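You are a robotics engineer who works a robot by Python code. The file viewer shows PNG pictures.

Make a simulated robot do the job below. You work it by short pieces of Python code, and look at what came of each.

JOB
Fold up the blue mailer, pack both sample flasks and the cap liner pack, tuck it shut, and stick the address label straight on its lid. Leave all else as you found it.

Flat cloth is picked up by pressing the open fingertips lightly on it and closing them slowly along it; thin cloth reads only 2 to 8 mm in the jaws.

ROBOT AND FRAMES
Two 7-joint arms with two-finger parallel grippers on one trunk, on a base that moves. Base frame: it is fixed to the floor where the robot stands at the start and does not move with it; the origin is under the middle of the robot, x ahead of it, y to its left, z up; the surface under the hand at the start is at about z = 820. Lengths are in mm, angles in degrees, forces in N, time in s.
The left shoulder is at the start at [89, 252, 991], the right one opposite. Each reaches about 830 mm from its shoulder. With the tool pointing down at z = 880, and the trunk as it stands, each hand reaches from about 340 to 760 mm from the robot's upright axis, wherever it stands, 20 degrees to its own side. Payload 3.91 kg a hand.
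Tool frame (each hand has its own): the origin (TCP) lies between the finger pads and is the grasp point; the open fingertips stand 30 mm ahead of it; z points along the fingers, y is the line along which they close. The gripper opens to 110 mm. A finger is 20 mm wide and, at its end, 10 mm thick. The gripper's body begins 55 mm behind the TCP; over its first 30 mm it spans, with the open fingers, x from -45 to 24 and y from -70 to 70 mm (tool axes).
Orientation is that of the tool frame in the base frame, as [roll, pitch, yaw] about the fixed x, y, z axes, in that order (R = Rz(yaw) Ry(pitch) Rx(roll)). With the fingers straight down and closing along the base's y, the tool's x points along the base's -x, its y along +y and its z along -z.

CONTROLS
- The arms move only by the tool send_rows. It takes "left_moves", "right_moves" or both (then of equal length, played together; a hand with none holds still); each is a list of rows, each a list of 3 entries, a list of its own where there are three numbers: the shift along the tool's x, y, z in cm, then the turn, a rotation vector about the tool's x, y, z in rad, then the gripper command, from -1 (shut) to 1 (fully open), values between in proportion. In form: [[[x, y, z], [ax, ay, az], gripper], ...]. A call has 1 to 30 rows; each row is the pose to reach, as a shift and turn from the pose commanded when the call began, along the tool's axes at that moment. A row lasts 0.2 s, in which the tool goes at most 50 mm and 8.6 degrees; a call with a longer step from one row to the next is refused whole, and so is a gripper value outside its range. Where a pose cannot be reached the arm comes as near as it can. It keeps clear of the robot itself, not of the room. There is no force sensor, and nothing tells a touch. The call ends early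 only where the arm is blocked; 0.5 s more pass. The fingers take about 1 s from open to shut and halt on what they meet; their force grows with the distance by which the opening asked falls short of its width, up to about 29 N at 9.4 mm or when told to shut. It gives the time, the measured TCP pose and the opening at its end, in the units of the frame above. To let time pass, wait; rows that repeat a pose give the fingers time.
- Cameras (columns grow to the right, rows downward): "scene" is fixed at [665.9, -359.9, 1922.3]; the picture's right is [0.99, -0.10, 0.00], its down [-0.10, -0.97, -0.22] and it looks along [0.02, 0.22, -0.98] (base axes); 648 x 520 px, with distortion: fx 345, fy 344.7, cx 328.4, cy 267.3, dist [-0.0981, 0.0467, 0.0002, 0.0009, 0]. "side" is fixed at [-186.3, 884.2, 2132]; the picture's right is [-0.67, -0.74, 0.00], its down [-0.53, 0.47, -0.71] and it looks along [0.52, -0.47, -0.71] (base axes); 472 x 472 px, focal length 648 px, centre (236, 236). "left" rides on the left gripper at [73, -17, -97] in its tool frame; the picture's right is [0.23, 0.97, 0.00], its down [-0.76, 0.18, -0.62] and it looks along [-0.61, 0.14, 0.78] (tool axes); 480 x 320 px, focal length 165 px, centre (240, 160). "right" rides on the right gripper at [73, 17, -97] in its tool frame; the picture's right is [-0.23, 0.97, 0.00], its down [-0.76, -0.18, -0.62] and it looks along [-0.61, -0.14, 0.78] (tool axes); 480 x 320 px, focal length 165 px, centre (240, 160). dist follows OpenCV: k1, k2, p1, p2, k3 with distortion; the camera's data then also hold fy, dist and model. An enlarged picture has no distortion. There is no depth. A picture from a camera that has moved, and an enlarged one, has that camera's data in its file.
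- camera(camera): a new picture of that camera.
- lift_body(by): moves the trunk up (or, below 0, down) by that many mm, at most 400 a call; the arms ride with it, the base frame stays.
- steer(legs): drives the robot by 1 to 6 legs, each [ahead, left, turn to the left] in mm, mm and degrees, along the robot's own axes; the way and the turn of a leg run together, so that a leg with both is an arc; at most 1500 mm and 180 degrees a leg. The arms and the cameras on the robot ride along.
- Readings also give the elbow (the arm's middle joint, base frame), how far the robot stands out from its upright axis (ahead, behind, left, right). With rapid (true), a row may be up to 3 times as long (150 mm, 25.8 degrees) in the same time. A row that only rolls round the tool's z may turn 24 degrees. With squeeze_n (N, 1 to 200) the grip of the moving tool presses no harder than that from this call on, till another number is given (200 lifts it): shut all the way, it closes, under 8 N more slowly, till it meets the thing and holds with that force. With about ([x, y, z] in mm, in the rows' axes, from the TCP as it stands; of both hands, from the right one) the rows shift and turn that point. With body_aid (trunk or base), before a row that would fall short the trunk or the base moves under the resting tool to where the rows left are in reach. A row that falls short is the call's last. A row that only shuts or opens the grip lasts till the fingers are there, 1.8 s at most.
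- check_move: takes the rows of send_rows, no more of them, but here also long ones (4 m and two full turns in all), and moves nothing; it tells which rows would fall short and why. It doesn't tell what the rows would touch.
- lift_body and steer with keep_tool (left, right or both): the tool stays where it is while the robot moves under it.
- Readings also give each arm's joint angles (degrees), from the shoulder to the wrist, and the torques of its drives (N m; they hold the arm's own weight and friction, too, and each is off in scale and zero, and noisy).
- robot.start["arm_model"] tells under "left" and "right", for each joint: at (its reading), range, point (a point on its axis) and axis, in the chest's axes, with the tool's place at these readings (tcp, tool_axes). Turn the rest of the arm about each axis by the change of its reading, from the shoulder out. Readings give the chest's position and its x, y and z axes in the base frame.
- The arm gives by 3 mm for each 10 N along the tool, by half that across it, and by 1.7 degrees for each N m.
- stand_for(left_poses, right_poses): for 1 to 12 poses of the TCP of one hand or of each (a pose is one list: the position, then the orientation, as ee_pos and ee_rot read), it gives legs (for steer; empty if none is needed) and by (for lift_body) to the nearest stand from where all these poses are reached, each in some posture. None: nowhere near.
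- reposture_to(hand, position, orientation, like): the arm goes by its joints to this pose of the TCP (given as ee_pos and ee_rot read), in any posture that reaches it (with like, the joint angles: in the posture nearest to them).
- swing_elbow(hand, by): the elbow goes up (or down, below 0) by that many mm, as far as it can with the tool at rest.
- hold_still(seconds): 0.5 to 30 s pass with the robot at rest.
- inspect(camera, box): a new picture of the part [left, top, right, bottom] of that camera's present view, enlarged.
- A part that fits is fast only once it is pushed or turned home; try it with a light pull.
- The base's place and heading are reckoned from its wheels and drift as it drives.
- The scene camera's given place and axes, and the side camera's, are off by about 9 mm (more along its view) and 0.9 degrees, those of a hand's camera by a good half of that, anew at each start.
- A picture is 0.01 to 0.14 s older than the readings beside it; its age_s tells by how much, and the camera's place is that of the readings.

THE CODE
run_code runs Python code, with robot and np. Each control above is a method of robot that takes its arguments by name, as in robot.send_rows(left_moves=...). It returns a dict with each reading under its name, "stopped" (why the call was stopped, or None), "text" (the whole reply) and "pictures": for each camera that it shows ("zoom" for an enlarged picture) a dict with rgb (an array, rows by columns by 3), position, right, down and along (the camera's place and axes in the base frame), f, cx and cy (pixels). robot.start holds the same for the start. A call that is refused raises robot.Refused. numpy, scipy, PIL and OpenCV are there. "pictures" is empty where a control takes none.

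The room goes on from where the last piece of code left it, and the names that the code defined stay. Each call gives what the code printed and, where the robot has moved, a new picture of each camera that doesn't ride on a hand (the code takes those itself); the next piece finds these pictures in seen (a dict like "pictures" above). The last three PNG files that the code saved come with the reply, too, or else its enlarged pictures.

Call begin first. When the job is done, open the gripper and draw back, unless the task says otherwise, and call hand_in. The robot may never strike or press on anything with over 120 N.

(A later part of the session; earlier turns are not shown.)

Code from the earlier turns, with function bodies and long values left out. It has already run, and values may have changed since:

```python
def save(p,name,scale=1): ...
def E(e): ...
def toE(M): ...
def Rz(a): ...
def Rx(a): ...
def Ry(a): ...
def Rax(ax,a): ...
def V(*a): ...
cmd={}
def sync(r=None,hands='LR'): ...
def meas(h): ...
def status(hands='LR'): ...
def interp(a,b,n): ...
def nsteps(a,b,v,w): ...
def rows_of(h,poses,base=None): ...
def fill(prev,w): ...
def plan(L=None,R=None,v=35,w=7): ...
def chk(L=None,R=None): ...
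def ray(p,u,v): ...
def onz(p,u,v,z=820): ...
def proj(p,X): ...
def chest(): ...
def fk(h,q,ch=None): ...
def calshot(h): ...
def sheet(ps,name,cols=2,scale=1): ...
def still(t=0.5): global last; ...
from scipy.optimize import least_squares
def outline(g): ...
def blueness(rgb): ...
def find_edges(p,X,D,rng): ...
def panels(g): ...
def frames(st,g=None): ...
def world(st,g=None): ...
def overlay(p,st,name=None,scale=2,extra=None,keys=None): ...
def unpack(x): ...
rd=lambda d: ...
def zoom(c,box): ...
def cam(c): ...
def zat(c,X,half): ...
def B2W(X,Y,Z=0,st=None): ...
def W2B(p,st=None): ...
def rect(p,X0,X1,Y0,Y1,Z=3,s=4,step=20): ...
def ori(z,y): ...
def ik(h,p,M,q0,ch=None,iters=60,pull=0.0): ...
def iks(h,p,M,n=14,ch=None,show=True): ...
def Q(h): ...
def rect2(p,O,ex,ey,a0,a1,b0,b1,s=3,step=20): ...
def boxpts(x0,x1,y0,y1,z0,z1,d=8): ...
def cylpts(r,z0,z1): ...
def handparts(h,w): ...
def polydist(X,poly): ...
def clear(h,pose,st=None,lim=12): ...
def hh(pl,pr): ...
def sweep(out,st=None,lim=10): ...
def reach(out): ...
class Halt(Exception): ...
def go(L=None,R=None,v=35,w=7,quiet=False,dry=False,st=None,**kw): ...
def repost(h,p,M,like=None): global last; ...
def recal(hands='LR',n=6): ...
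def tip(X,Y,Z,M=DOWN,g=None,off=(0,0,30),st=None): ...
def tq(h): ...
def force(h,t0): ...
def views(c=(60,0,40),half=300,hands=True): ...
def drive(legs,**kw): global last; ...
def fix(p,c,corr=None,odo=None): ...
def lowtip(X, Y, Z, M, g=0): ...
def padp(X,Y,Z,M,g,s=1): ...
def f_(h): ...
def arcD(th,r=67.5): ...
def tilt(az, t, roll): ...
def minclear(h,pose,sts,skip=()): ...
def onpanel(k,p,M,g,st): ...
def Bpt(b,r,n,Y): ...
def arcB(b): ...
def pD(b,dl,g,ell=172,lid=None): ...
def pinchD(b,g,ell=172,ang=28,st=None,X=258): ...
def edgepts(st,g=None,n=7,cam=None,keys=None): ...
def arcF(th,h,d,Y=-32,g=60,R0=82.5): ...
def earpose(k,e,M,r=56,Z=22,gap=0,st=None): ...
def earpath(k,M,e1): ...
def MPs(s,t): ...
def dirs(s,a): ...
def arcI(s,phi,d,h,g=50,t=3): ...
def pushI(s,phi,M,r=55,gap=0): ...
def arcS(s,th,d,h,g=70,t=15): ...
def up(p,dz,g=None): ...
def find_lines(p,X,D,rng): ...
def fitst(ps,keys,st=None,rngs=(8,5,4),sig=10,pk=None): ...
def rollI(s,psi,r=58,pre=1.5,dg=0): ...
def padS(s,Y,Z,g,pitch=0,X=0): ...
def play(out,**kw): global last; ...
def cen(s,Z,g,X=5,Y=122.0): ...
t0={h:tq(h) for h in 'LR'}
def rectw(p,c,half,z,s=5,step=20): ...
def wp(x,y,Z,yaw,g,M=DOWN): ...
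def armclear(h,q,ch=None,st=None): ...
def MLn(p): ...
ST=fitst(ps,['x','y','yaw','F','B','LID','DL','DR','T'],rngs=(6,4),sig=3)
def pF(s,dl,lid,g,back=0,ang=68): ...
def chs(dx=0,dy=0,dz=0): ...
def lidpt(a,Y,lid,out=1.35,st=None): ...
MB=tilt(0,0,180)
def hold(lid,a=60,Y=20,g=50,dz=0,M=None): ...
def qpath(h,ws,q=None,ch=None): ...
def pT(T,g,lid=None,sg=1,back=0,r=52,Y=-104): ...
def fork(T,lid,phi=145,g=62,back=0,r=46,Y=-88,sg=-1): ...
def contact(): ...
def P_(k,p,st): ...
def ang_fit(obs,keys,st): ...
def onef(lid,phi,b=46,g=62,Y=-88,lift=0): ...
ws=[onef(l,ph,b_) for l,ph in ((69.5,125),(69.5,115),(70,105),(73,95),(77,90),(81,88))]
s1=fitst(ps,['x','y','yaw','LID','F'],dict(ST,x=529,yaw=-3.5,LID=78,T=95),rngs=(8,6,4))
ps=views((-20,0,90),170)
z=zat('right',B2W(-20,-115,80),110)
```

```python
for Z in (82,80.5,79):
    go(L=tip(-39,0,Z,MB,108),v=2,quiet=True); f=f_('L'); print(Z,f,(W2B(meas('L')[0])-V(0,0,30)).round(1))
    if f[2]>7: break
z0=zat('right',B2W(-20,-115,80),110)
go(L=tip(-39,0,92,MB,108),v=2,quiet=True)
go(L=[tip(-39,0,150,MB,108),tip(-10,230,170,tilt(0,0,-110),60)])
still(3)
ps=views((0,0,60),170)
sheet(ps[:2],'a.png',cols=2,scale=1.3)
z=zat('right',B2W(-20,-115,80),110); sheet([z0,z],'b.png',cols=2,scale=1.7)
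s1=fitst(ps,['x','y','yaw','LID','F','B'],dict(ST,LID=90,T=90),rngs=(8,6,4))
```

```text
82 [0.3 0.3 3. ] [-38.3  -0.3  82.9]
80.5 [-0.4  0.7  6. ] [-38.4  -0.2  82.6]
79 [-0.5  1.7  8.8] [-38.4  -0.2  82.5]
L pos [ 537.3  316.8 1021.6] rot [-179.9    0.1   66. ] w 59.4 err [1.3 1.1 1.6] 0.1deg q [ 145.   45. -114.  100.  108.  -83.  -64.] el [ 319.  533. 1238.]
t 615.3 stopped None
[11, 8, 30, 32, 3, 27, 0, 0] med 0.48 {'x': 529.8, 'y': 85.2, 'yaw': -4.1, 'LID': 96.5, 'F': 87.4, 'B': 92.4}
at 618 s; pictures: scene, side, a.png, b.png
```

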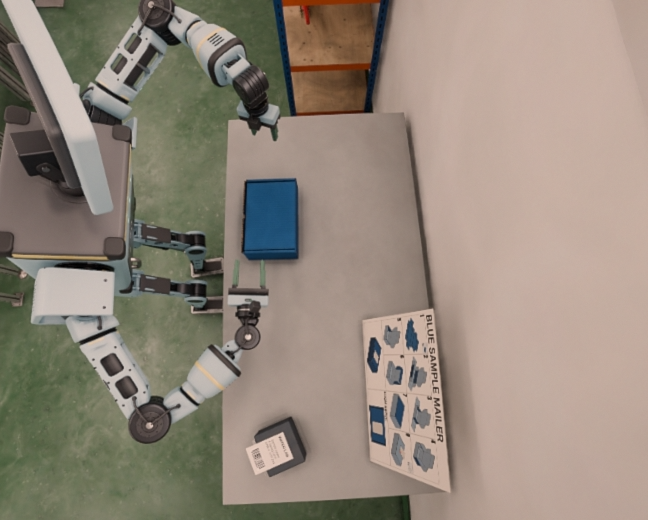

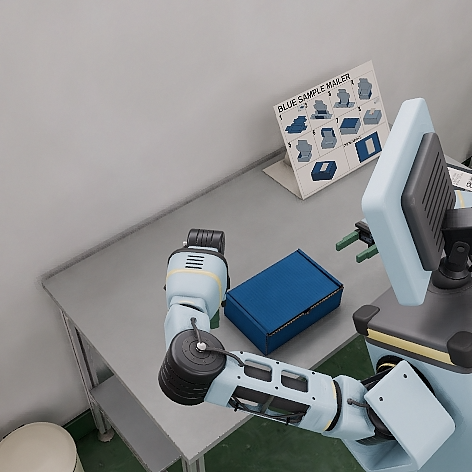

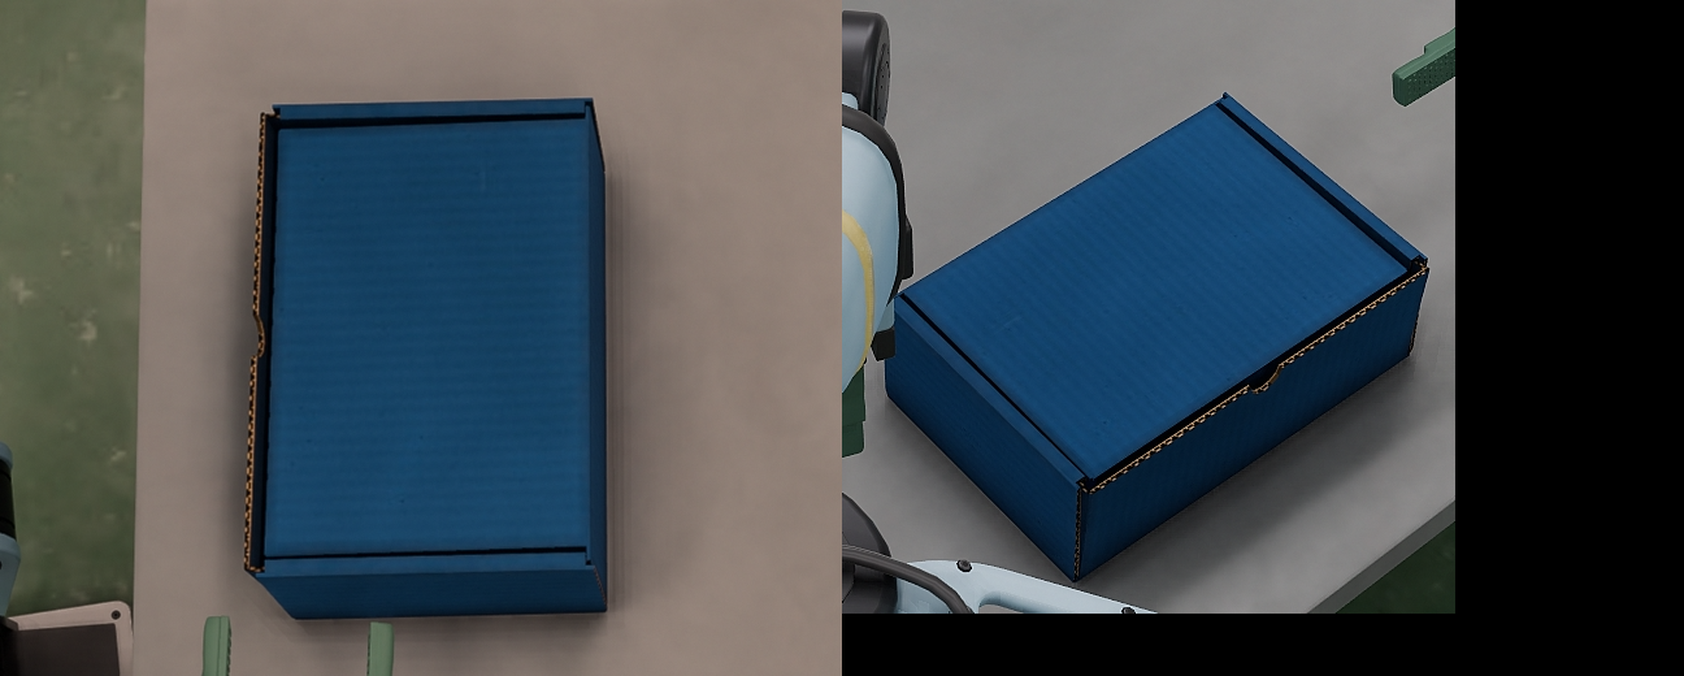

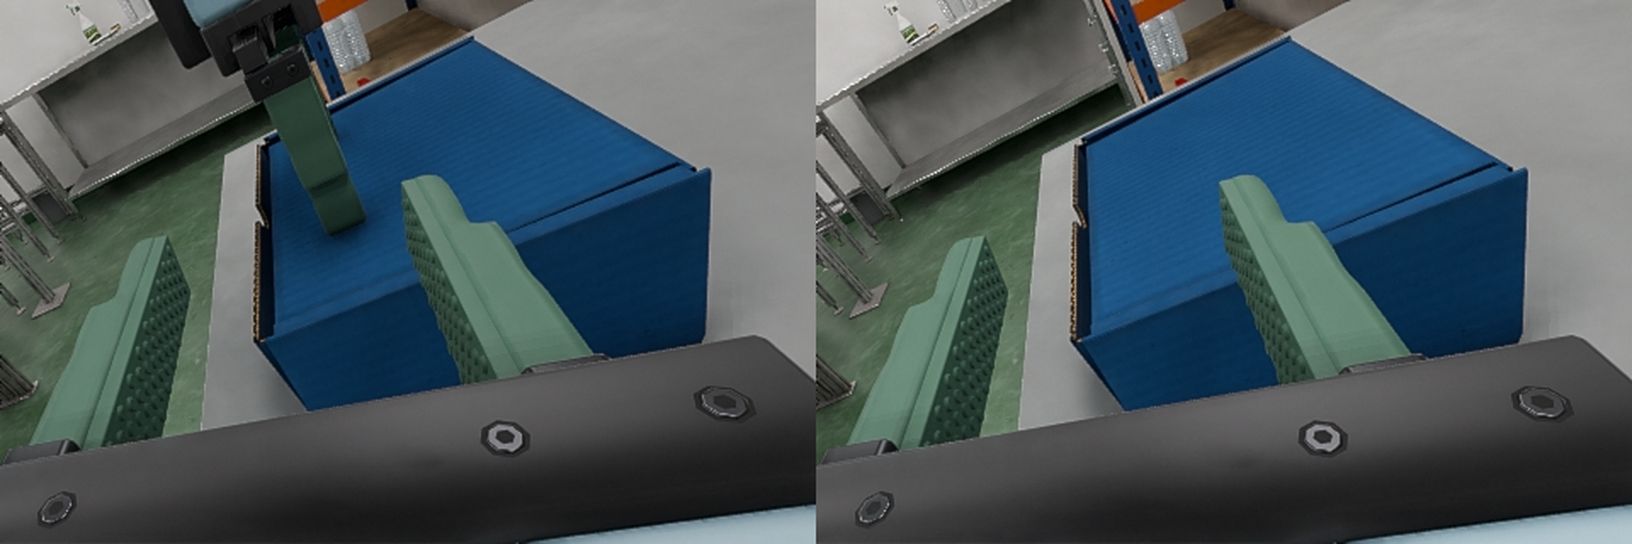

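```python
ST.update(x=529.8,y=85.3,yaw=-4.1,LID=91.8,T=88,F=87)
D0=V(480,-620,900)
z=zat('scene',D0,130); save(z,'a.png',1.6)
print(Q('R'),cmd['R'][1])
# candidates: camera on top, pointing ahead and down
def fwd(az,pitch,roll=0):
    # world attitude: fingers toward azimuth az, pitched down, jaws level and camera on top at roll=0
    z=Rz(az)@Ry(pitch)@V(1,0,0); x=Rz(az)@Ry(pitch)@V(0,0,1); M=np.stack([x,np.cross(z,x),z],1); return M@Rz(roll)
w1=(V(480,-220,1040),fwd(60,25),60)
w2=(V(500,-420,1060),fwd(0,55),60)
qpath('R',[w1,w2]); go(R=[w1,w2],dry=True)
```

```text
[ 73.9  66.9 -67.7 111.   -9.6  43.2 -94.4] [[ 0.2  1.   0.1]
 [-0.  -0.1  1. ]
 [ 1.  -0.2  0. ]]
R 3 [ 85.  84. -67. 122. -31.  33. -68.] e 0.000 [ 154. -518. 1107.] [(384, 'F', None), (303, 'SR', 196)]
R 7 [ 89.  94. -61. 126. -61.  34. -29.] e 0.000 [ 103. -524. 1143.] [(384, 'F', None), (369, 'SR', 266)]
R 11 [ 87.  98. -53. 124. -84.  47.   6.] e 0.000 [  85. -524. 1158.] [(384, 'F', None), (410, 'SR', 304)]
R 15 [ 85.  93. -44. 117. -97.  70.  27.] e 0.000 [ 108. -524. 1148.] [(384, 'F', None), (440, 'SR', 327)]
n 16 clear: {}
at 618 s; pictures: scene, side, a.png
```

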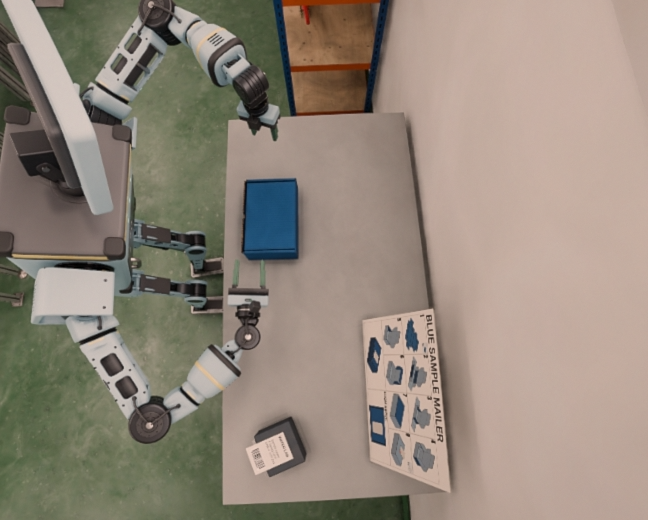

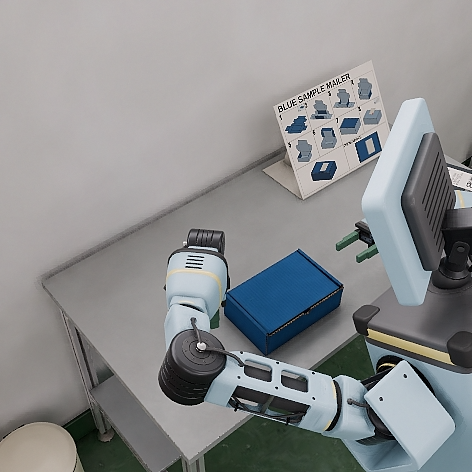

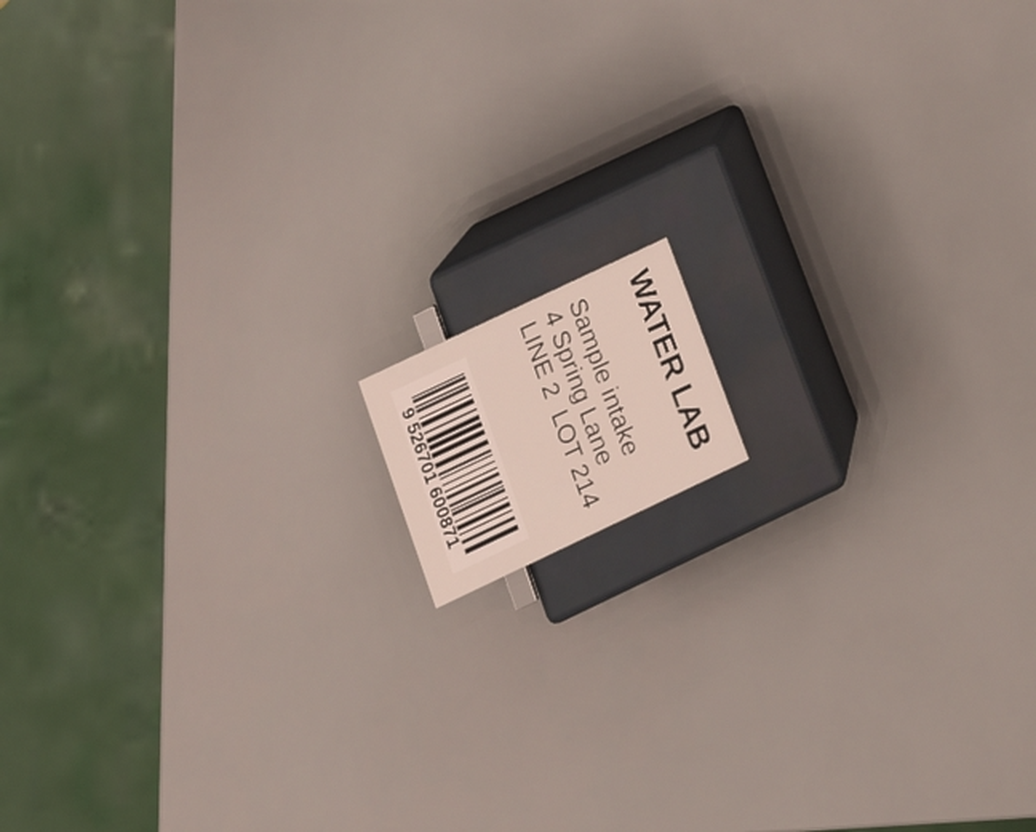

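```python
zs0=z
go(R=[w1,(V(470,-400,1000),fwd(-20,50),60)],w=8)
D1=V(470,-610,890)
v1=cam('right'); z1=zat('right',D1,110)
go(R=(V(420,-470,950),fwd(-30,45),60))
v2=cam('right'); z2=zat('right',D1,100)
sheet([v1,z1,v2,z2],'a.png',cols=2,scale=1.7)
```

```text
R pos [ 469.9 -400.9  999.6] rot [179.8 -40.2 -20.1] w 60.7 err [-0.1 -0.9 -0.4] 0.3deg q [  88.   96.  -60.  133. -123.   69.   66.] el [  96. -521. 1150.]
t 621.8 stopped None
R pos [ 420.3 -469.9  949. ] rot [180.  -44.8 -29.8] w 60.7 err [ 0.3  0.1 -1. ] 0.3deg q [  86.  108.  -77.  134. -142.   55.   80.] el [  32. -516. 1180.]
t 622.9 stopped None
at 623 s; pictures: scene, side, a.png
```

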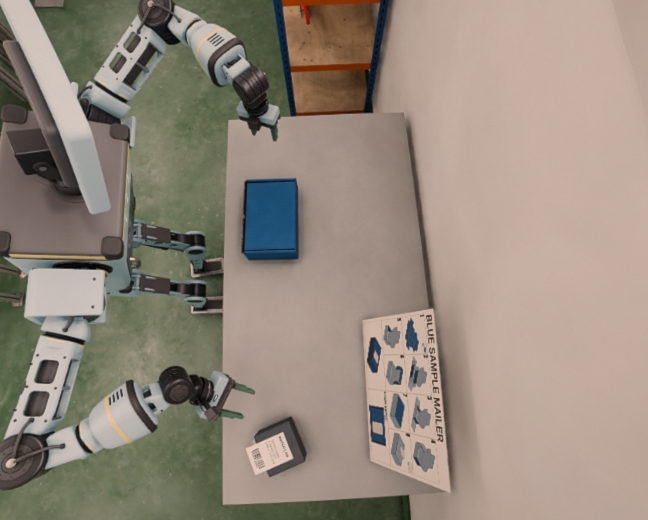

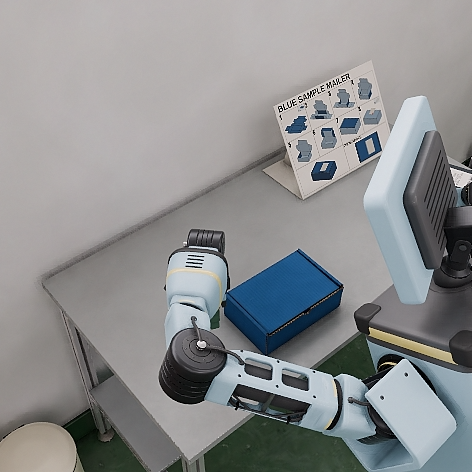

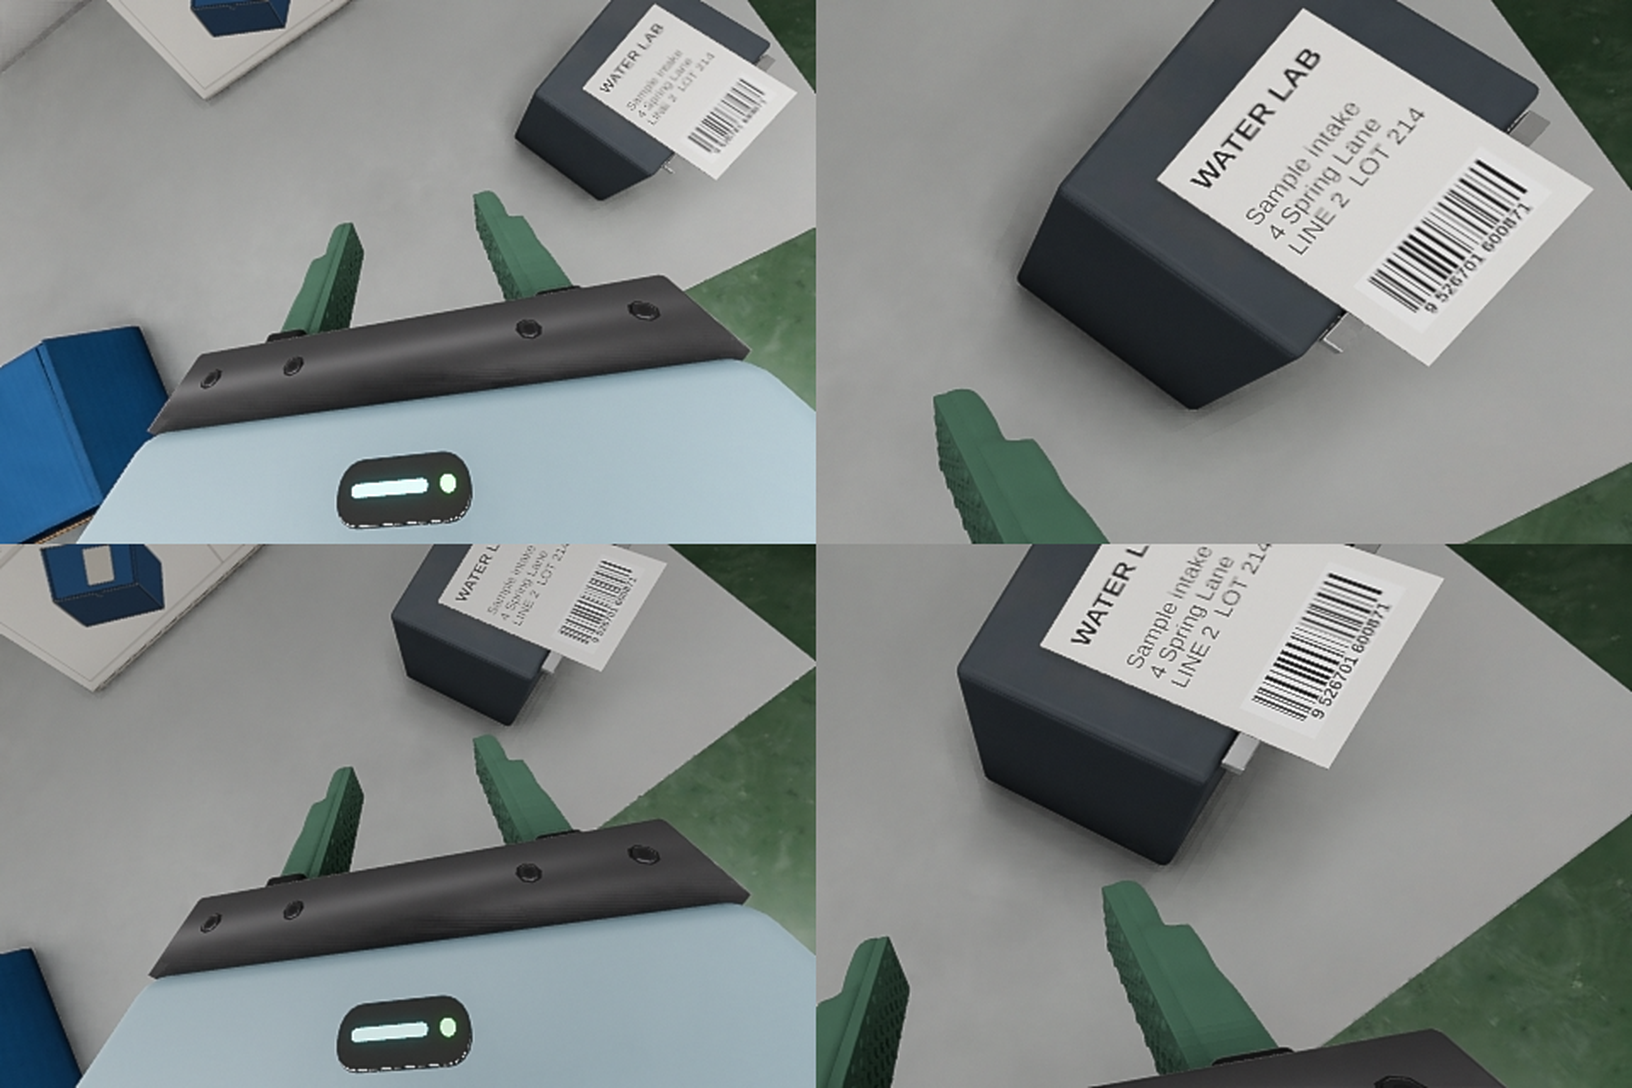

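```python
def tri(obs):
    def res(X): return np.concatenate([proj(p,X)[0]-np.array(uv) for p,uv in obs])
    s=least_squares(res,V(470,-610,900) if 'X0' not in globals() or True else None); return s.x,np.abs(s.fun).max()
c_=lambda u,v,s,ox=0,oy=0:((u+.5)/s-.5-ox,(v+.5)/s-.5-oy)
S=lambda u,v:(zs0,c_(u,v,1.6)); A=lambda u,v:(z1,c_(u,v,1.7,480,0)); B_=lambda u,v:(z2,c_(u,v,1.7,480,320))
pts={'farL':[S(666,237),A(1157,180),B_(1041,646)],'farR':[S(749,458),A(1303,8)],
 'nearL':[S(359,381),A(1428,365),B_(1329,768)],'nearR':[S(436,607),A(1593,188),B_(1443,578)],
 'lipL':[S(413,315),A(1340,350),B_(1240,770)],'lipR':[S(514,610),A(1549,123)],
 'blkFL':[S(430,278),A(1300,356),B_(1205,780)],'blkBL':[S(718,146),A(1060,187),B_(960,668)]}
LP={}
for k,o in pts.items(): LP[k],e=tri(o); print(k,LP[k].round(1),round(e,1))
a=(LP['farL']+LP['farR'])/2-(LP['nearL']+LP['nearR'])/2; b=(LP['farL']+LP['nearL'])/2-(LP['farR']+LP['nearR'])/2
print('len',np.linalg.norm(a),'wid',np.linalg.norm(b),'yaw',np.degrees(np.arctan2(a[1],a[0])),np.degrees(np.arctan2(-b[0],b[1])))
u=a/np.linalg.norm(a); N0=(LP['nearL']+LP['nearR'])/2
print(N0,[round(float((LP[k]-N0)@u),1) for k in LP])
```

```text
farL [ 526.1 -568.7  896.4] 1.8
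farR [ 550.1 -639.7  898.2] 2.0
nearL [ 419.  -602.8  899.2] 1.6
nearR [ 442.4 -674.4  898.6] 2.3
lipL [ 438.4 -584.   898.1] 1.2
lipR [ 468.5 -678.1  897.8] 0.9
blkFL [ 444.1 -573.4  897.2] 1.7
blkBL [ 545.7 -542.3  892.5] 2.4
len 112.74148772645692 wid 75.13658138377717 yaw 17.757675836562456 18.365218364981637
[ 430.7 -638.6  898.9] [112.2, 113.3, -0.2, 0.2, 23.9, 24.0, 32.6, 138.9]
at 623 s; pictures: none, as the robot has not moved
```

```python
def lab(az,pitch):
    z=Rz(az)@Ry(pitch)@V(1,0,0); y=Rz(az)@Ry(pitch)@V(0,0,1); return np.stack([np.cross(y,z),y,z],1)
Mp=lab(18,0); Pp=N0+Mp[:,2]*(18-30)
print(Pp)
for dx,dy in ((-60,-300),(-100,-300),(-60,-400),(-100,-400),(-100,-480)):
    print('--',dx,dy)
    ch=chs(dx,dy)
    for q0 in ([60,50,-50,130,-30,-60,0],[80,90,-70,130,-140,55,80]):
        for back in (0,90):
            q,e=ik('R',Pp-Mp[:,2]*back,Mp,q0,ch,pull=.3); print(back,q.round(0),'%.3f'%e,fk('R',q,ch)[2][3].round(0))
print('place')
Mq=lab(ST['yaw'],12); Pq=B2W(-37,0,100)-Mq[:,2]*30
for dx,dy in ((-60,40),(-60,100),(-40,100),(-40,160)):
    print('--',dx,dy); ch=chs(dx,dy)
    for back in (0,50):
        q,e=ik('R',Pq-Mq[:,2]*back,Mq,[60,30,-50,130,-30,-80,0],ch,pull=.3); print('R',back,q.round(0),'%.3f'%e,fk('R',q,ch)[2][3].round(0))
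    for M_ in (MB,tilt(-45,20,-120)):
        p,M,_=tip(45,0,86,M_); q,e=ik('L',p,M,[120,10,-100,70,100,-80,-120],ch,pull=.3); print('L',q.round(0),'%.3f'%e,fk('L',q,ch)[2][3].round(0))
```

```text
[ 419.3 -642.3  898.9]
-- -60 -300
0 [-11.  55.  13. 119.  47.  10.  94.] 0.000 [ -54. -767.  972.]
90 [-36.  51.  29. 123.  33.  22. 108.] 0.000 [-128. -760. 1023.]
0 [  51.  104.  -91.  144. -164.   80.   39.] 2.424 [  15. -820. 1182.]
90 [ -66.  147.  -26.  141. -164.  115.  139.] 1.768 [ 305. -680. 1097.]
-- -100 -300
0 [  1.  57.   5. 113.  50.   8.  93.] 0.000 [ -56. -770.  961.]
90 [-27.  56.  23. 120.  41.  19. 102.] 0.000 [-130. -774. 1012.]
0 [  79.   94. -102.  144. -164.   50.   38.] 1.833 [  -4. -824. 1129.]
90 [ -66.  147.  -28.  143. -164.  115.  134.] 1.922 [ 264. -680. 1097.]
-- -60 -400
0 [  1.  34.   5. 128.  34.  -9.  89.] 0.000 [ -59. -779.  878.]
90 [-23.  38.  15. 135.  32.   5.  94.] 0.000 [-142. -804.  950.]
0 [  57.   89.  -90.  144. -164.   78.   24.] 2.129 [  53. -922. 1107.]
90 [  14.  119.  -94.  144. -164.  115.   24.] 3.618 [  62. -895. 1271.]
-- -100 -400
0 [ 10.  34.   1. 123.  37. -11.  87.] 0.000 [ -59. -777.  865.]
90 [-13.  39.  12. 131.  36.   0.  91.] 0.000 [-145. -806.  923.]
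0 [  19.   75.  -35.  143. -164.   47.   12.] 1.473 [   7. -907. 1034.]
90 [ -22.  112.  -32.  144. -164.  115.   38.] 2.587 [  93. -904. 1190.]
-- -100 -480
0 [ 13.  19.  -5. 126.  22. -19.  87.] 0.000 [ -51. -779.  824.]
90 [ -6.  25.   1. 137.  23. -11.  89.] 0.000 [-142. -812.  867.]
0 [  21.   53.  -31.  140. -164.   43.  -20.] 1.162 [  -1. -926.  923.]
90 [  76.   85. -122.  144. -164.  108.   23.] 2.625 [  25. -999. 1091.]
place
-- -60 40
R 0 [ 33.  -7. -45. 116. -55. -67. 133.] 0.000 [ 91. -89. 814.]
R 50 [ 28.  -7. -50. 122. -60. -70. 131.] 0.000 [ 56. -87. 810.]
L [ 115.   -4.  -89.   47.   88.  -90. -133.] 0.000 [ 359.  303. 1128.]
L [ 110.   12.  -83.   76.   77.  -74. -106.] 0.000 [ 358.  398. 1100.]
-- -60 100
R 0 [ 28.  -3. -37. 124. -48. -62. 126.] 0.000 [ 66. -54. 806.]
R 50 [ 22.  -3. -42. 131. -53. -64. 125.] 0.000 [ 29. -54. 805.]
L [ 114.  -21.  -84.   23.   82.  -91. -141.] 0.000 [ 330.  271. 1127.]
L [ 110.    2.  -84.   66.   76.  -74. -105.] 0.000 [ 361.  400. 1101.]
-- -40 100
R 0 [ 25.  -3. -38. 126. -50. -62. 126.] 0.000 [ 67. -55. 805.]
R 50 [ 19.  -3. -44. 133. -56. -64. 125.] 0.000 [ 29. -54. 806.]
L [ 115.  -14.  -88.   40.   87.  -90. -131.] 0.000 [ 366.  309. 1127.]
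L [ 110.    4.  -85.   73.   76.  -74. -101.] 0.000 [ 381.  412. 1102.]
-- -40 160
R 0 [ 21.   0. -29. 133. -40. -57. 119.] 0.000 [ 45. -17. 803.]
R 50 [ 14.   1. -33. 140. -45. -59. 119.] 0.000 [  4. -18. 807.]
L [ 116.  -23.  -70.    2.   70.  -88. -149.] 0.784 [ 345.  321. 1145.]
L [ 111.   -7.  -84.   60.   75.  -73. -102.] 0.000 [ 375.  408. 1104.]
at 623 s; pictures: none, as the robot has not moved
```

```python
DG=25
def labM(az,pitch): # label frame: x along the label, z up
    return Rz(az)@Ry(pitch)
HL=lab(DG,0); HLp=V(15.5,3,0)-HL[:,2]*30   # hand in the label frame (origin: middle of the near edge)
def handfor(N,az,pitch,g=None,back=0):
    Ml=labM(az,pitch); return (N+Ml@(HLp-HL[:,2]*back),Ml@HL,g)
for dx,dy in ((-60,-250),(-60,-330),(-60,-400),(0,-330)):
    print('--',dx,dy); ch=chs(dx,dy)
    for q0 in ([60,50,-50,130,-30,-20,0],):
        for back in (0,90):
            p,M,_=handfor(N0,18,0,back=back)
            q,e=ik('R',p,M,q0,ch,pull=.3); print(back,q.round(0),'%.3f'%e,fk('R',q,ch)[2][3].round(0))
print('place')
for dx,dy in ((-60,40),(-40,60),(-40,100)):
    print('--',dx,dy); ch=chs(dx,dy)
    for back in (0,50):
        p,M,_=handfor(B2W(-55,0,104),ST['yaw'],12,back=back)
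        q,e=ik('R',p,M,[60,30,-50,130,-30,-80,0],ch,pull=.3); print('R',back,q.round(0),'%.3f'%e,fk('R',q,ch)[2][3].round(0))
    for M_ in (MB,tilt(-45,20,-120)):
        p,M,_=tip(45,0,86,M_); q,e=ik('L',p,M,[120,10,-100,70,100,-80,-120],ch,pull=.3); print('L',q.round(0),'%.3f'%e,fk('L',q,ch)[2][3].round(0))
print(clear('R',handfor(B2W(-55,0,104),ST['yaw'],12,1),ST,25))
```

```text
-- -60 -250
0 [-27. 101.  -1.  93.  54.  64. 113.] 0.000 [ 105. -766. 1150.]
90 [-36.  74.  29.  88.  15.  61. 139.] 0.000 [ -21. -764. 1078.]
-- -60 -330
0 [ 16.  86. -30. 106.  41.  41. 114.] 0.000 [  54. -850. 1093.]
90 [-38.  71.  29. 104.  16.  48. 133.] 0.000 [ -37. -840. 1073.]
-- -60 -400
0 [ 25.  80. -37. 115.  48.  30. 102.] 0.000 [  57. -914. 1061.]
90 [-35.  73.  22. 115.  25.  37. 121.] 0.000 [ -29. -911. 1071.]
-- 0 -330
0 [-34.  74.  22. 113.  25.  39. 122.] 0.000 [  36. -843. 1073.]
90 [-45.  60.  37. 109.   6.  51. 138.] 0.000 [ -39. -819. 1068.]
place
-- -60 40
R 0 [ 29.   1. -33. 125. -16. -49. 110.] 0.000 [  72. -141.  805.]
R 50 [ 22.   3. -34. 134. -16. -51. 108.] 0.000 [  29. -150.  803.]
L [ 115.   -4.  -89.   47.   88.  -90. -133.] 0.000 [ 359.  303. 1128.]
L [ 110.   12.  -83.   76.   77.  -74. -106.] 0.000 [ 358.  398. 1100.]
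-- -40 60
R 0 [ 25.   3. -31. 130. -13. -49. 108.] 0.000 [  67. -131.  803.]
R 50 [ 17.   4. -31. 139. -14. -50. 105.] 0.000 [  22. -140.  805.]
L [ 115.   -5.  -90.   52.   89.  -90. -128.] 0.000 [ 378.  320. 1129.]
L [ 110.   11.  -84.   79.   76.  -74. -101.] 0.000 [ 379.  410. 1101.]
-- -40 100
R 0 [ 22.   6. -25. 133.  -5. -48. 103.] 0.000 [  55. -111.  804.]
R 50 [ 14.   7. -24. 142.  -5. -49. 100.] 0.000 [   9. -121.  807.]
L [ 115.  -14.  -88.   40.   87.  -90. -131.] 0.000 [ 366.  309. 1127.]
L [ 110.    4.  -85.   73.   76.  -74. -101.] 0.000 [ 381.  412. 1102.]
{('f+', 'LID'): np.float64(15.249040647326463), ('f-', 'F'): np.float64(9.569047283634328), ('f-', 'LID'): np.float64(4.535099831901059), ('f-', 'T'): np.float64(10.126703327990274), ('body', 'F'): np.float64(14.895677902900456), ('body', 'LID'): np.float64(23.089350452399405), ('body', 'T'): np.float64(22.7062717240404)}
at 623 s; pictures: none, as the robot has not moved
```

```python
p,M,_=handfor(N0,18,0,back=90)
pre=p+V(60,370,110); print(pre)
mids=[(V(450,-380,1020),fwd(10,30),40),(pre,M,24)]
print(M, fwd(43,0,-90))
qpath('R',mids); go(R=mids,dry=True)
```

```text
[ 416.8 -342.8 1008.9]
[[-0.7  0.   0.7]
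 [ 0.7  0.   0.7]
 [ 0.   1.   0. ]] [[-0.7  0.   0.7]
 [ 0.7 -0.   0.7]
 [ 0.   1.   0. ]]
R 3 [  96.  112.  -82.  138. -139.   37.   62.] e 0.000 [   5. -510. 1175.] [(386, 'F', None), (387, 'SR', None)]
R 7 [ 104.  113.  -88.  137. -131.   22.   36.] e 0.000 [  -5. -508. 1160.] [(386, 'F', None), (395, 'SR', None)]
R 11 [ 127.  118. -112.  137. -134.   12.    5.] e 0.000 [ -33. -497. 1102.] [(386, 'F', None), (392, 'SR', None)]
R 15 [ 106.  115. -105.  133. -114.  -15.  -40.] e 0.000 [ -19. -504. 1151.] [(386, 'F', None), (399, 'SR', None)]
R 19 [  74.  112.  -85.  127. -123.  -38.  -55.] e 0.000 [  28. -511. 1204.] [(386, 'F', None), (411, 'SR', None)]
R 22 [  57.  111.  -72.  122. -130.  -49.  -66.] e 0.000 [  58. -511. 1222.] [(386, 'F', None), (420, 'SR', None)]
n 23 clear: {}
at 623 s; pictures: scene, side
```

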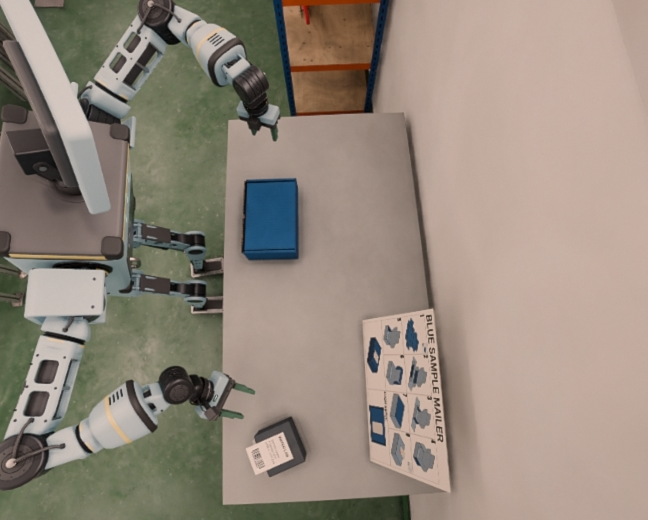

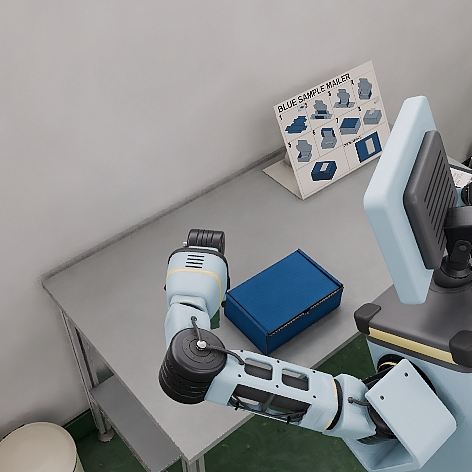

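```python
go(R=(V(450,-400,1090),fwd(0,35),24))
q,e=ik('R',pre+V(0,0,70),M,[50,75,-50,120,20,30,90],pull=.1); print(q.round(0),e)
repost('R',pre+V(0,0,70),M,like=q)
drive([[-60,-370,0]])
status()
```

```text
R pos [ 451.1 -400.9 1091.1] rot [179.8 -55.   -0.2] w 23.9 err [ 1.1 -0.9  1.1] 0.4deg q [  88.  114.  -55.  135. -110.   40.   42.] el [   5. -503. 1208.]
t 624.3 stopped None
[ 43. 124. -57. 126.  60.  56. 116.] 1.3211359138225584e-15
R pos [ 416.4 -342.  1079.9] rot [ 90.   -0.1 132.9] w 23.9 err [0. 0. 0.] 0.0deg q [ 44. 125. -57. 127.  59.  55. 117.] el [  62. -478. 1300.]
t 629.1 stopped None
[-27.8, -307.1, 0.3] None [575.0, 292.0, 546.0, 626.0]
L pos [ 484.2  -52.4 1020.2] rot [-179.8    0.1   65.8] w 59.7 err [0. 0. 0.] 0.0deg q [ 144.   45. -114.  100.  108.  -83.  -64.] el [ 263.  162. 1240.]
R pos [ 363.4 -710.4 1078.7] rot [ 90.   -0.1 133.2] w 23.9 err [0. 0. 0.] 0.0deg q [ 44. 125. -57. 127.  59.  55. 117.] el [   8. -845. 1300.]
t 633.1 stopped None
at 633 s; pictures: scene, side
```

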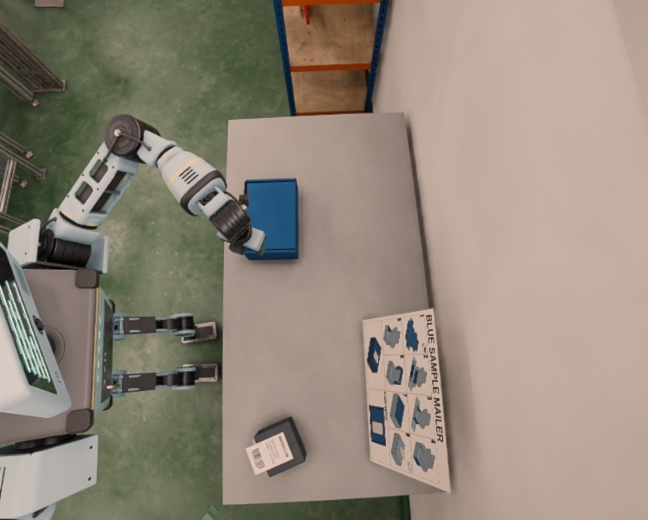

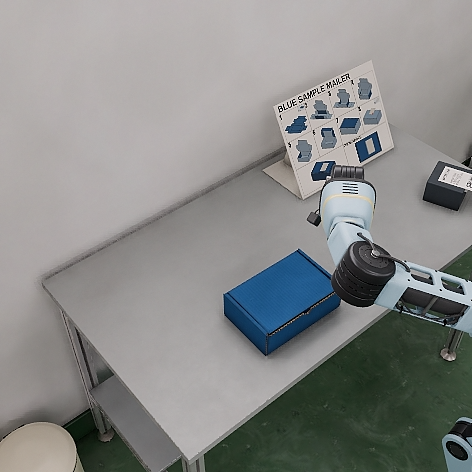

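```python
p,M,_=handfor(N0,18,0,back=75)
qpath('R',[(p+V(0,0,45),M,24),(p,M,24)])
go(R=(p+V(0,0,45),M,24))
za=zat('right',N0+u*50,85)
go(R=(p,M,24)); recal('R',4); go(R=(p,M,24))
zb=zat('right',N0+u*30,70)
def labpoly(N,az,pitch=0,L=112.7,W=75.1):
    Ml=labM(az,pitch); return np.array([N+Ml@V(*c) for c in ((0,W/2,0),(L,W/2,0),(L,-W/2,0),(0,-W/2,0))])
sheet([za,overlay(za,None,scale=1,extra=[labpoly(N0,18)]),zb,overlay(zb,None,scale=1,extra=[labpoly(N0,18)])],'a.png',cols=2,scale=1.7)
```

```text
R 3 [ 36. 103. -61. 118.  55.  53. 103.] e 0.000 [  48. -889. 1188.] [(641, 'SR', None), (768, 'SR', None)]
R 5 [ 33.  96. -60. 112.  52.  53. 101.] e 0.000 [  55. -892. 1147.] [(641, 'SR', None), (767, 'SR', None)]
R pos [ 366.9 -704.1  944.8] rot [ 90.   -0.1 133.2] w 23.9 err [-0.9 -1.5  0.9] 0.2deg q [ 37. 104. -62. 118.  55.  53. 104.] el [  45. -888. 1186.]
t 634.4 stopped None
R pos [ 368.4 -704.6  898.2] rot [ 89.9  -0.1 133.2] w 23.9 err [ 0.6 -2.  -0.7] 0.2deg q [ 35.  96. -62. 112.  52.  54. 102.] el [  55. -895. 1147.]
t 635.2 stopped None
recal R [ 0.6 -2.1  0.7] [0.1 0.1 0.2] [0.1 0.4 0.8]
R pos [ 367.9 -701.8  899.9] rot [ 90.   -0.1 132.6] w 23.9 err [0.1 0.8 1. ] 0.4deg q [ 35.  96. -62. 113.  53.  53. 101.] el [  53. -895. 1148.]
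t 637.8 stopped None
at 638 s; pictures: scene, side, a.png
```

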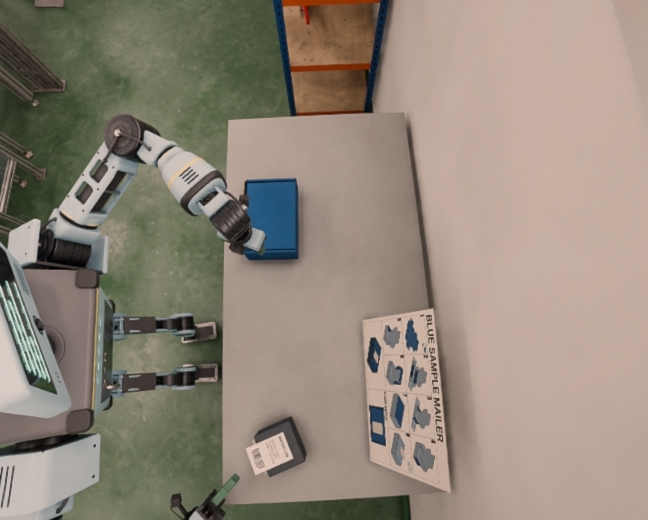

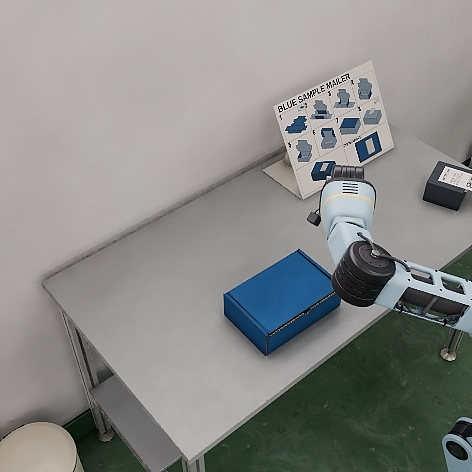

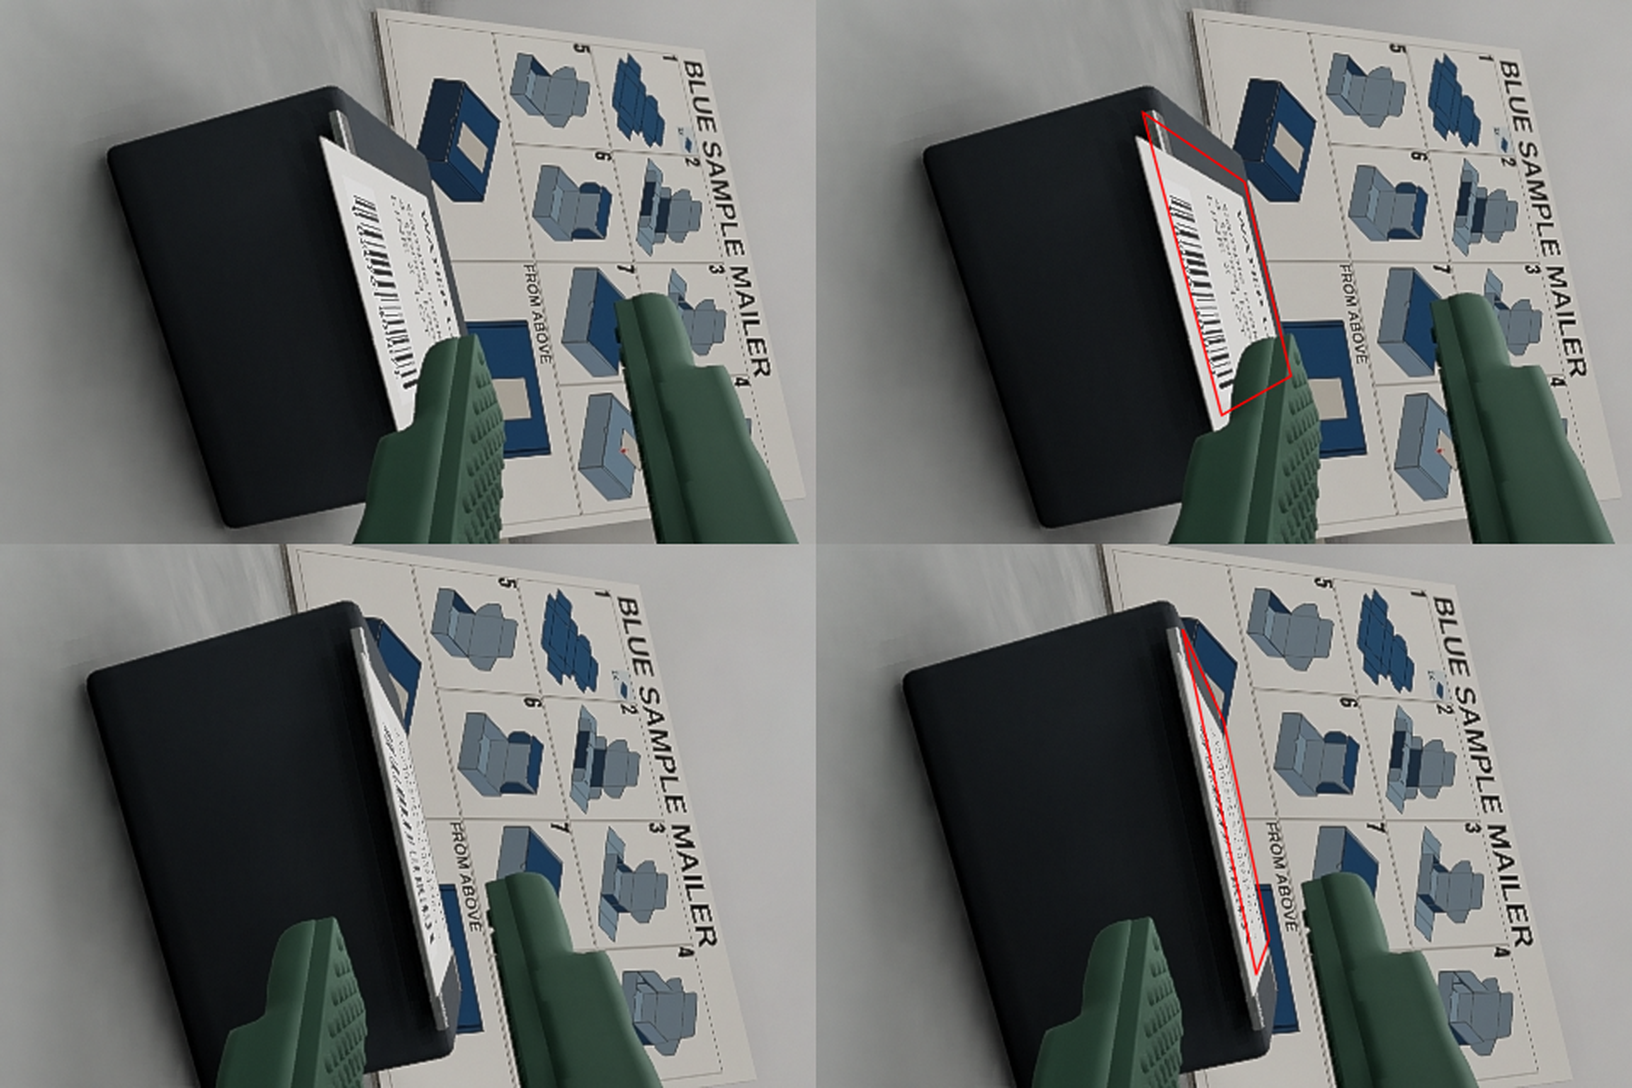

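```python
from scipy import ndimage as ndi
obs=[(za,0,c_(320,136,1.7)),(za,1,c_(427,200,1.7)),(zb,0,c_(365,657,1.7,0,320)),(zb,3,c_(438,996,1.7,0,320)),(zb,2,c_(451,958,1.7,0,320))]
def res(x):
    P=labpoly(x[:3],x[3]); return np.r_[np.concatenate([proj(p,P[i])[0]-np.array(uv) for p,i,uv in obs]),(x[3]-18)*3]
s=least_squares(res,np.r_[N0,18]); print(s.x,s.fun.round(1)); N1=s.x[:3]; az1=s.x[3]
zs=zat('scene',V(430,-650,900),110)
def fingerpolys(h):
    p,M=meas(h); g=cmd[h][2]/2
    return [np.array([p+M@V(x,sy*(g+t),z) for x,z in ((-10,0),(-10,30),(10,30),(10,0))]) for sy in (1,-1) for t in (0,10)]
sheet([overlay(za,None,scale=1,extra=[labpoly(N1,az1)]),overlay(zb,None,scale=1,extra=[labpoly(N1,az1)])],'a.png',cols=2,scale=1.7)
save(overlay(zs,None,scale=1.5,extra=[labpoly(N0,18)]+fingerpolys('R')[1:2]),'b.png')
```

```text
[ 430.5 -644.3  897.2   17.6] [ 1.9 -0.3 -0.1 -0.7 -1.1 -0.5 -0.6  1.7  0.1 -0.7 -1.2]
at 638 s; pictures: a.png, b.png
```

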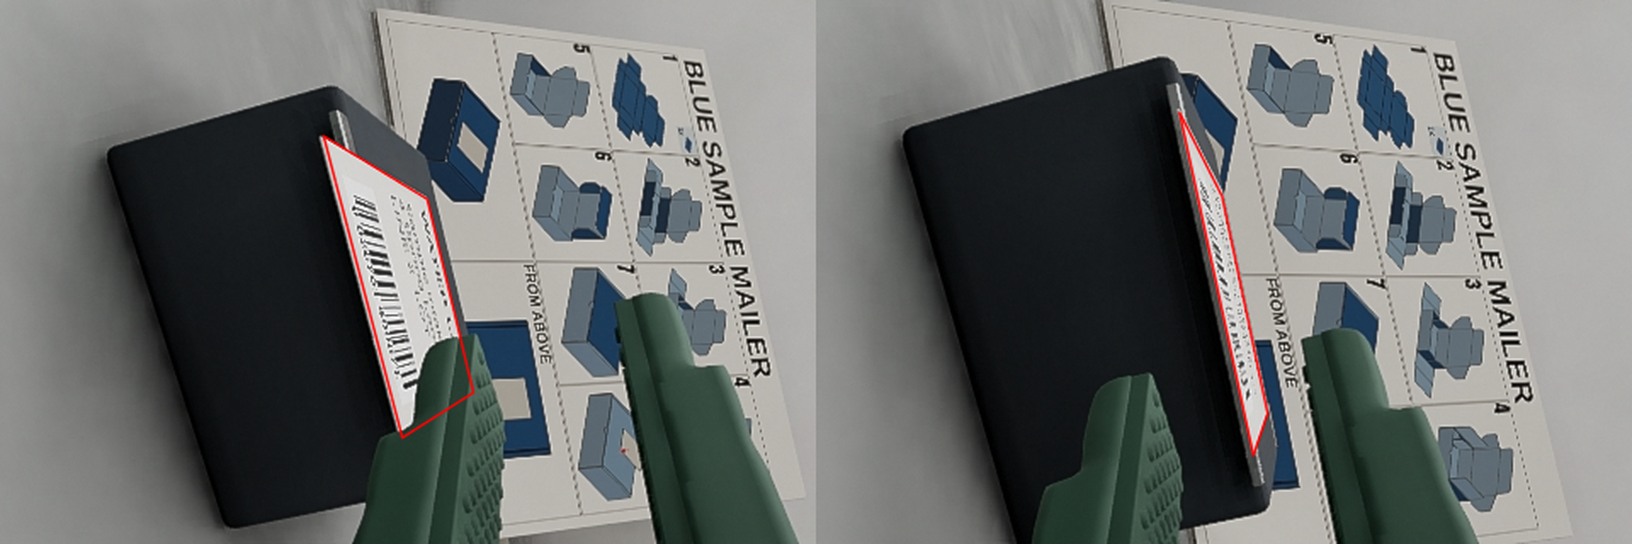

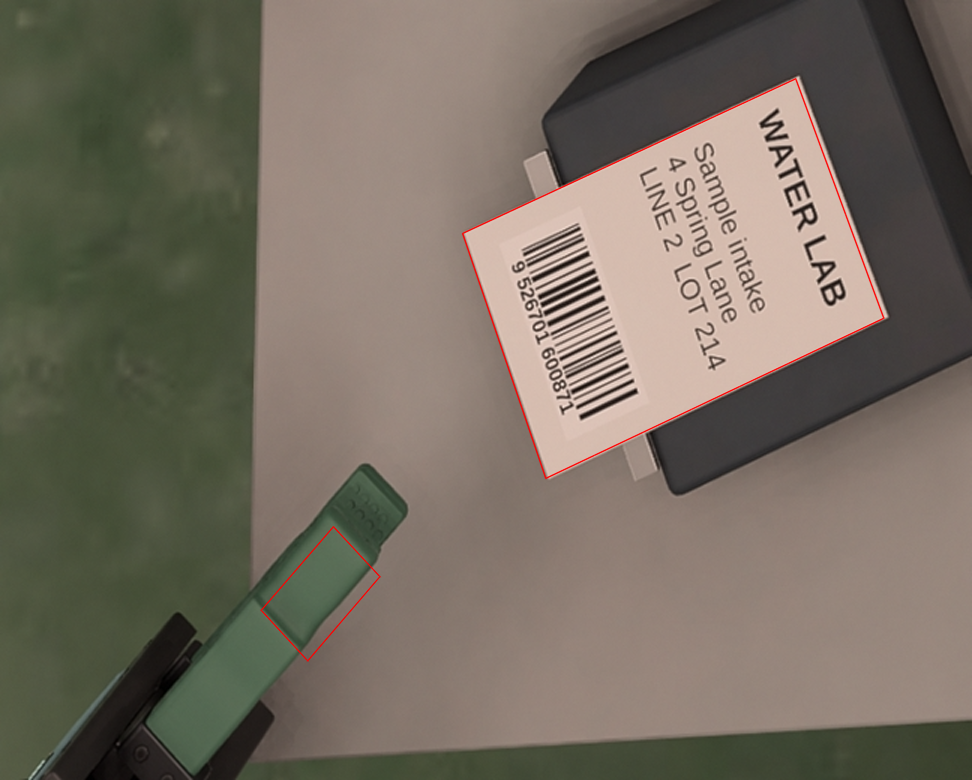

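```python
az1=17.8
go(R=handfor(N1,az1,0,18,back=30),v=15,quiet=True)
t0['R']=tq('R')
go(R=handfor(N1,az1,0,18,back=0),v=6)
print(f_('R'))
zs=zat('scene',V(450,-640,900),80); zb=zat('right',N1+u*15,45)
sheet([zs,zb],'a.png',cols=2,scale=1.4)
```

```text
R pos [ 422.1 -657.1  896.9] rot [ 89.9   0.  132.6] w 18.1 err [-0.3 -0.  -0.3] 0.2deg q [ 40.  86. -56. 112.  51.  39. 103.] el [  67. -888. 1093.]
t 640.7 stopped None
[-2.  -2.   0.3]
at 641 s; pictures: scene, side, a.png
```

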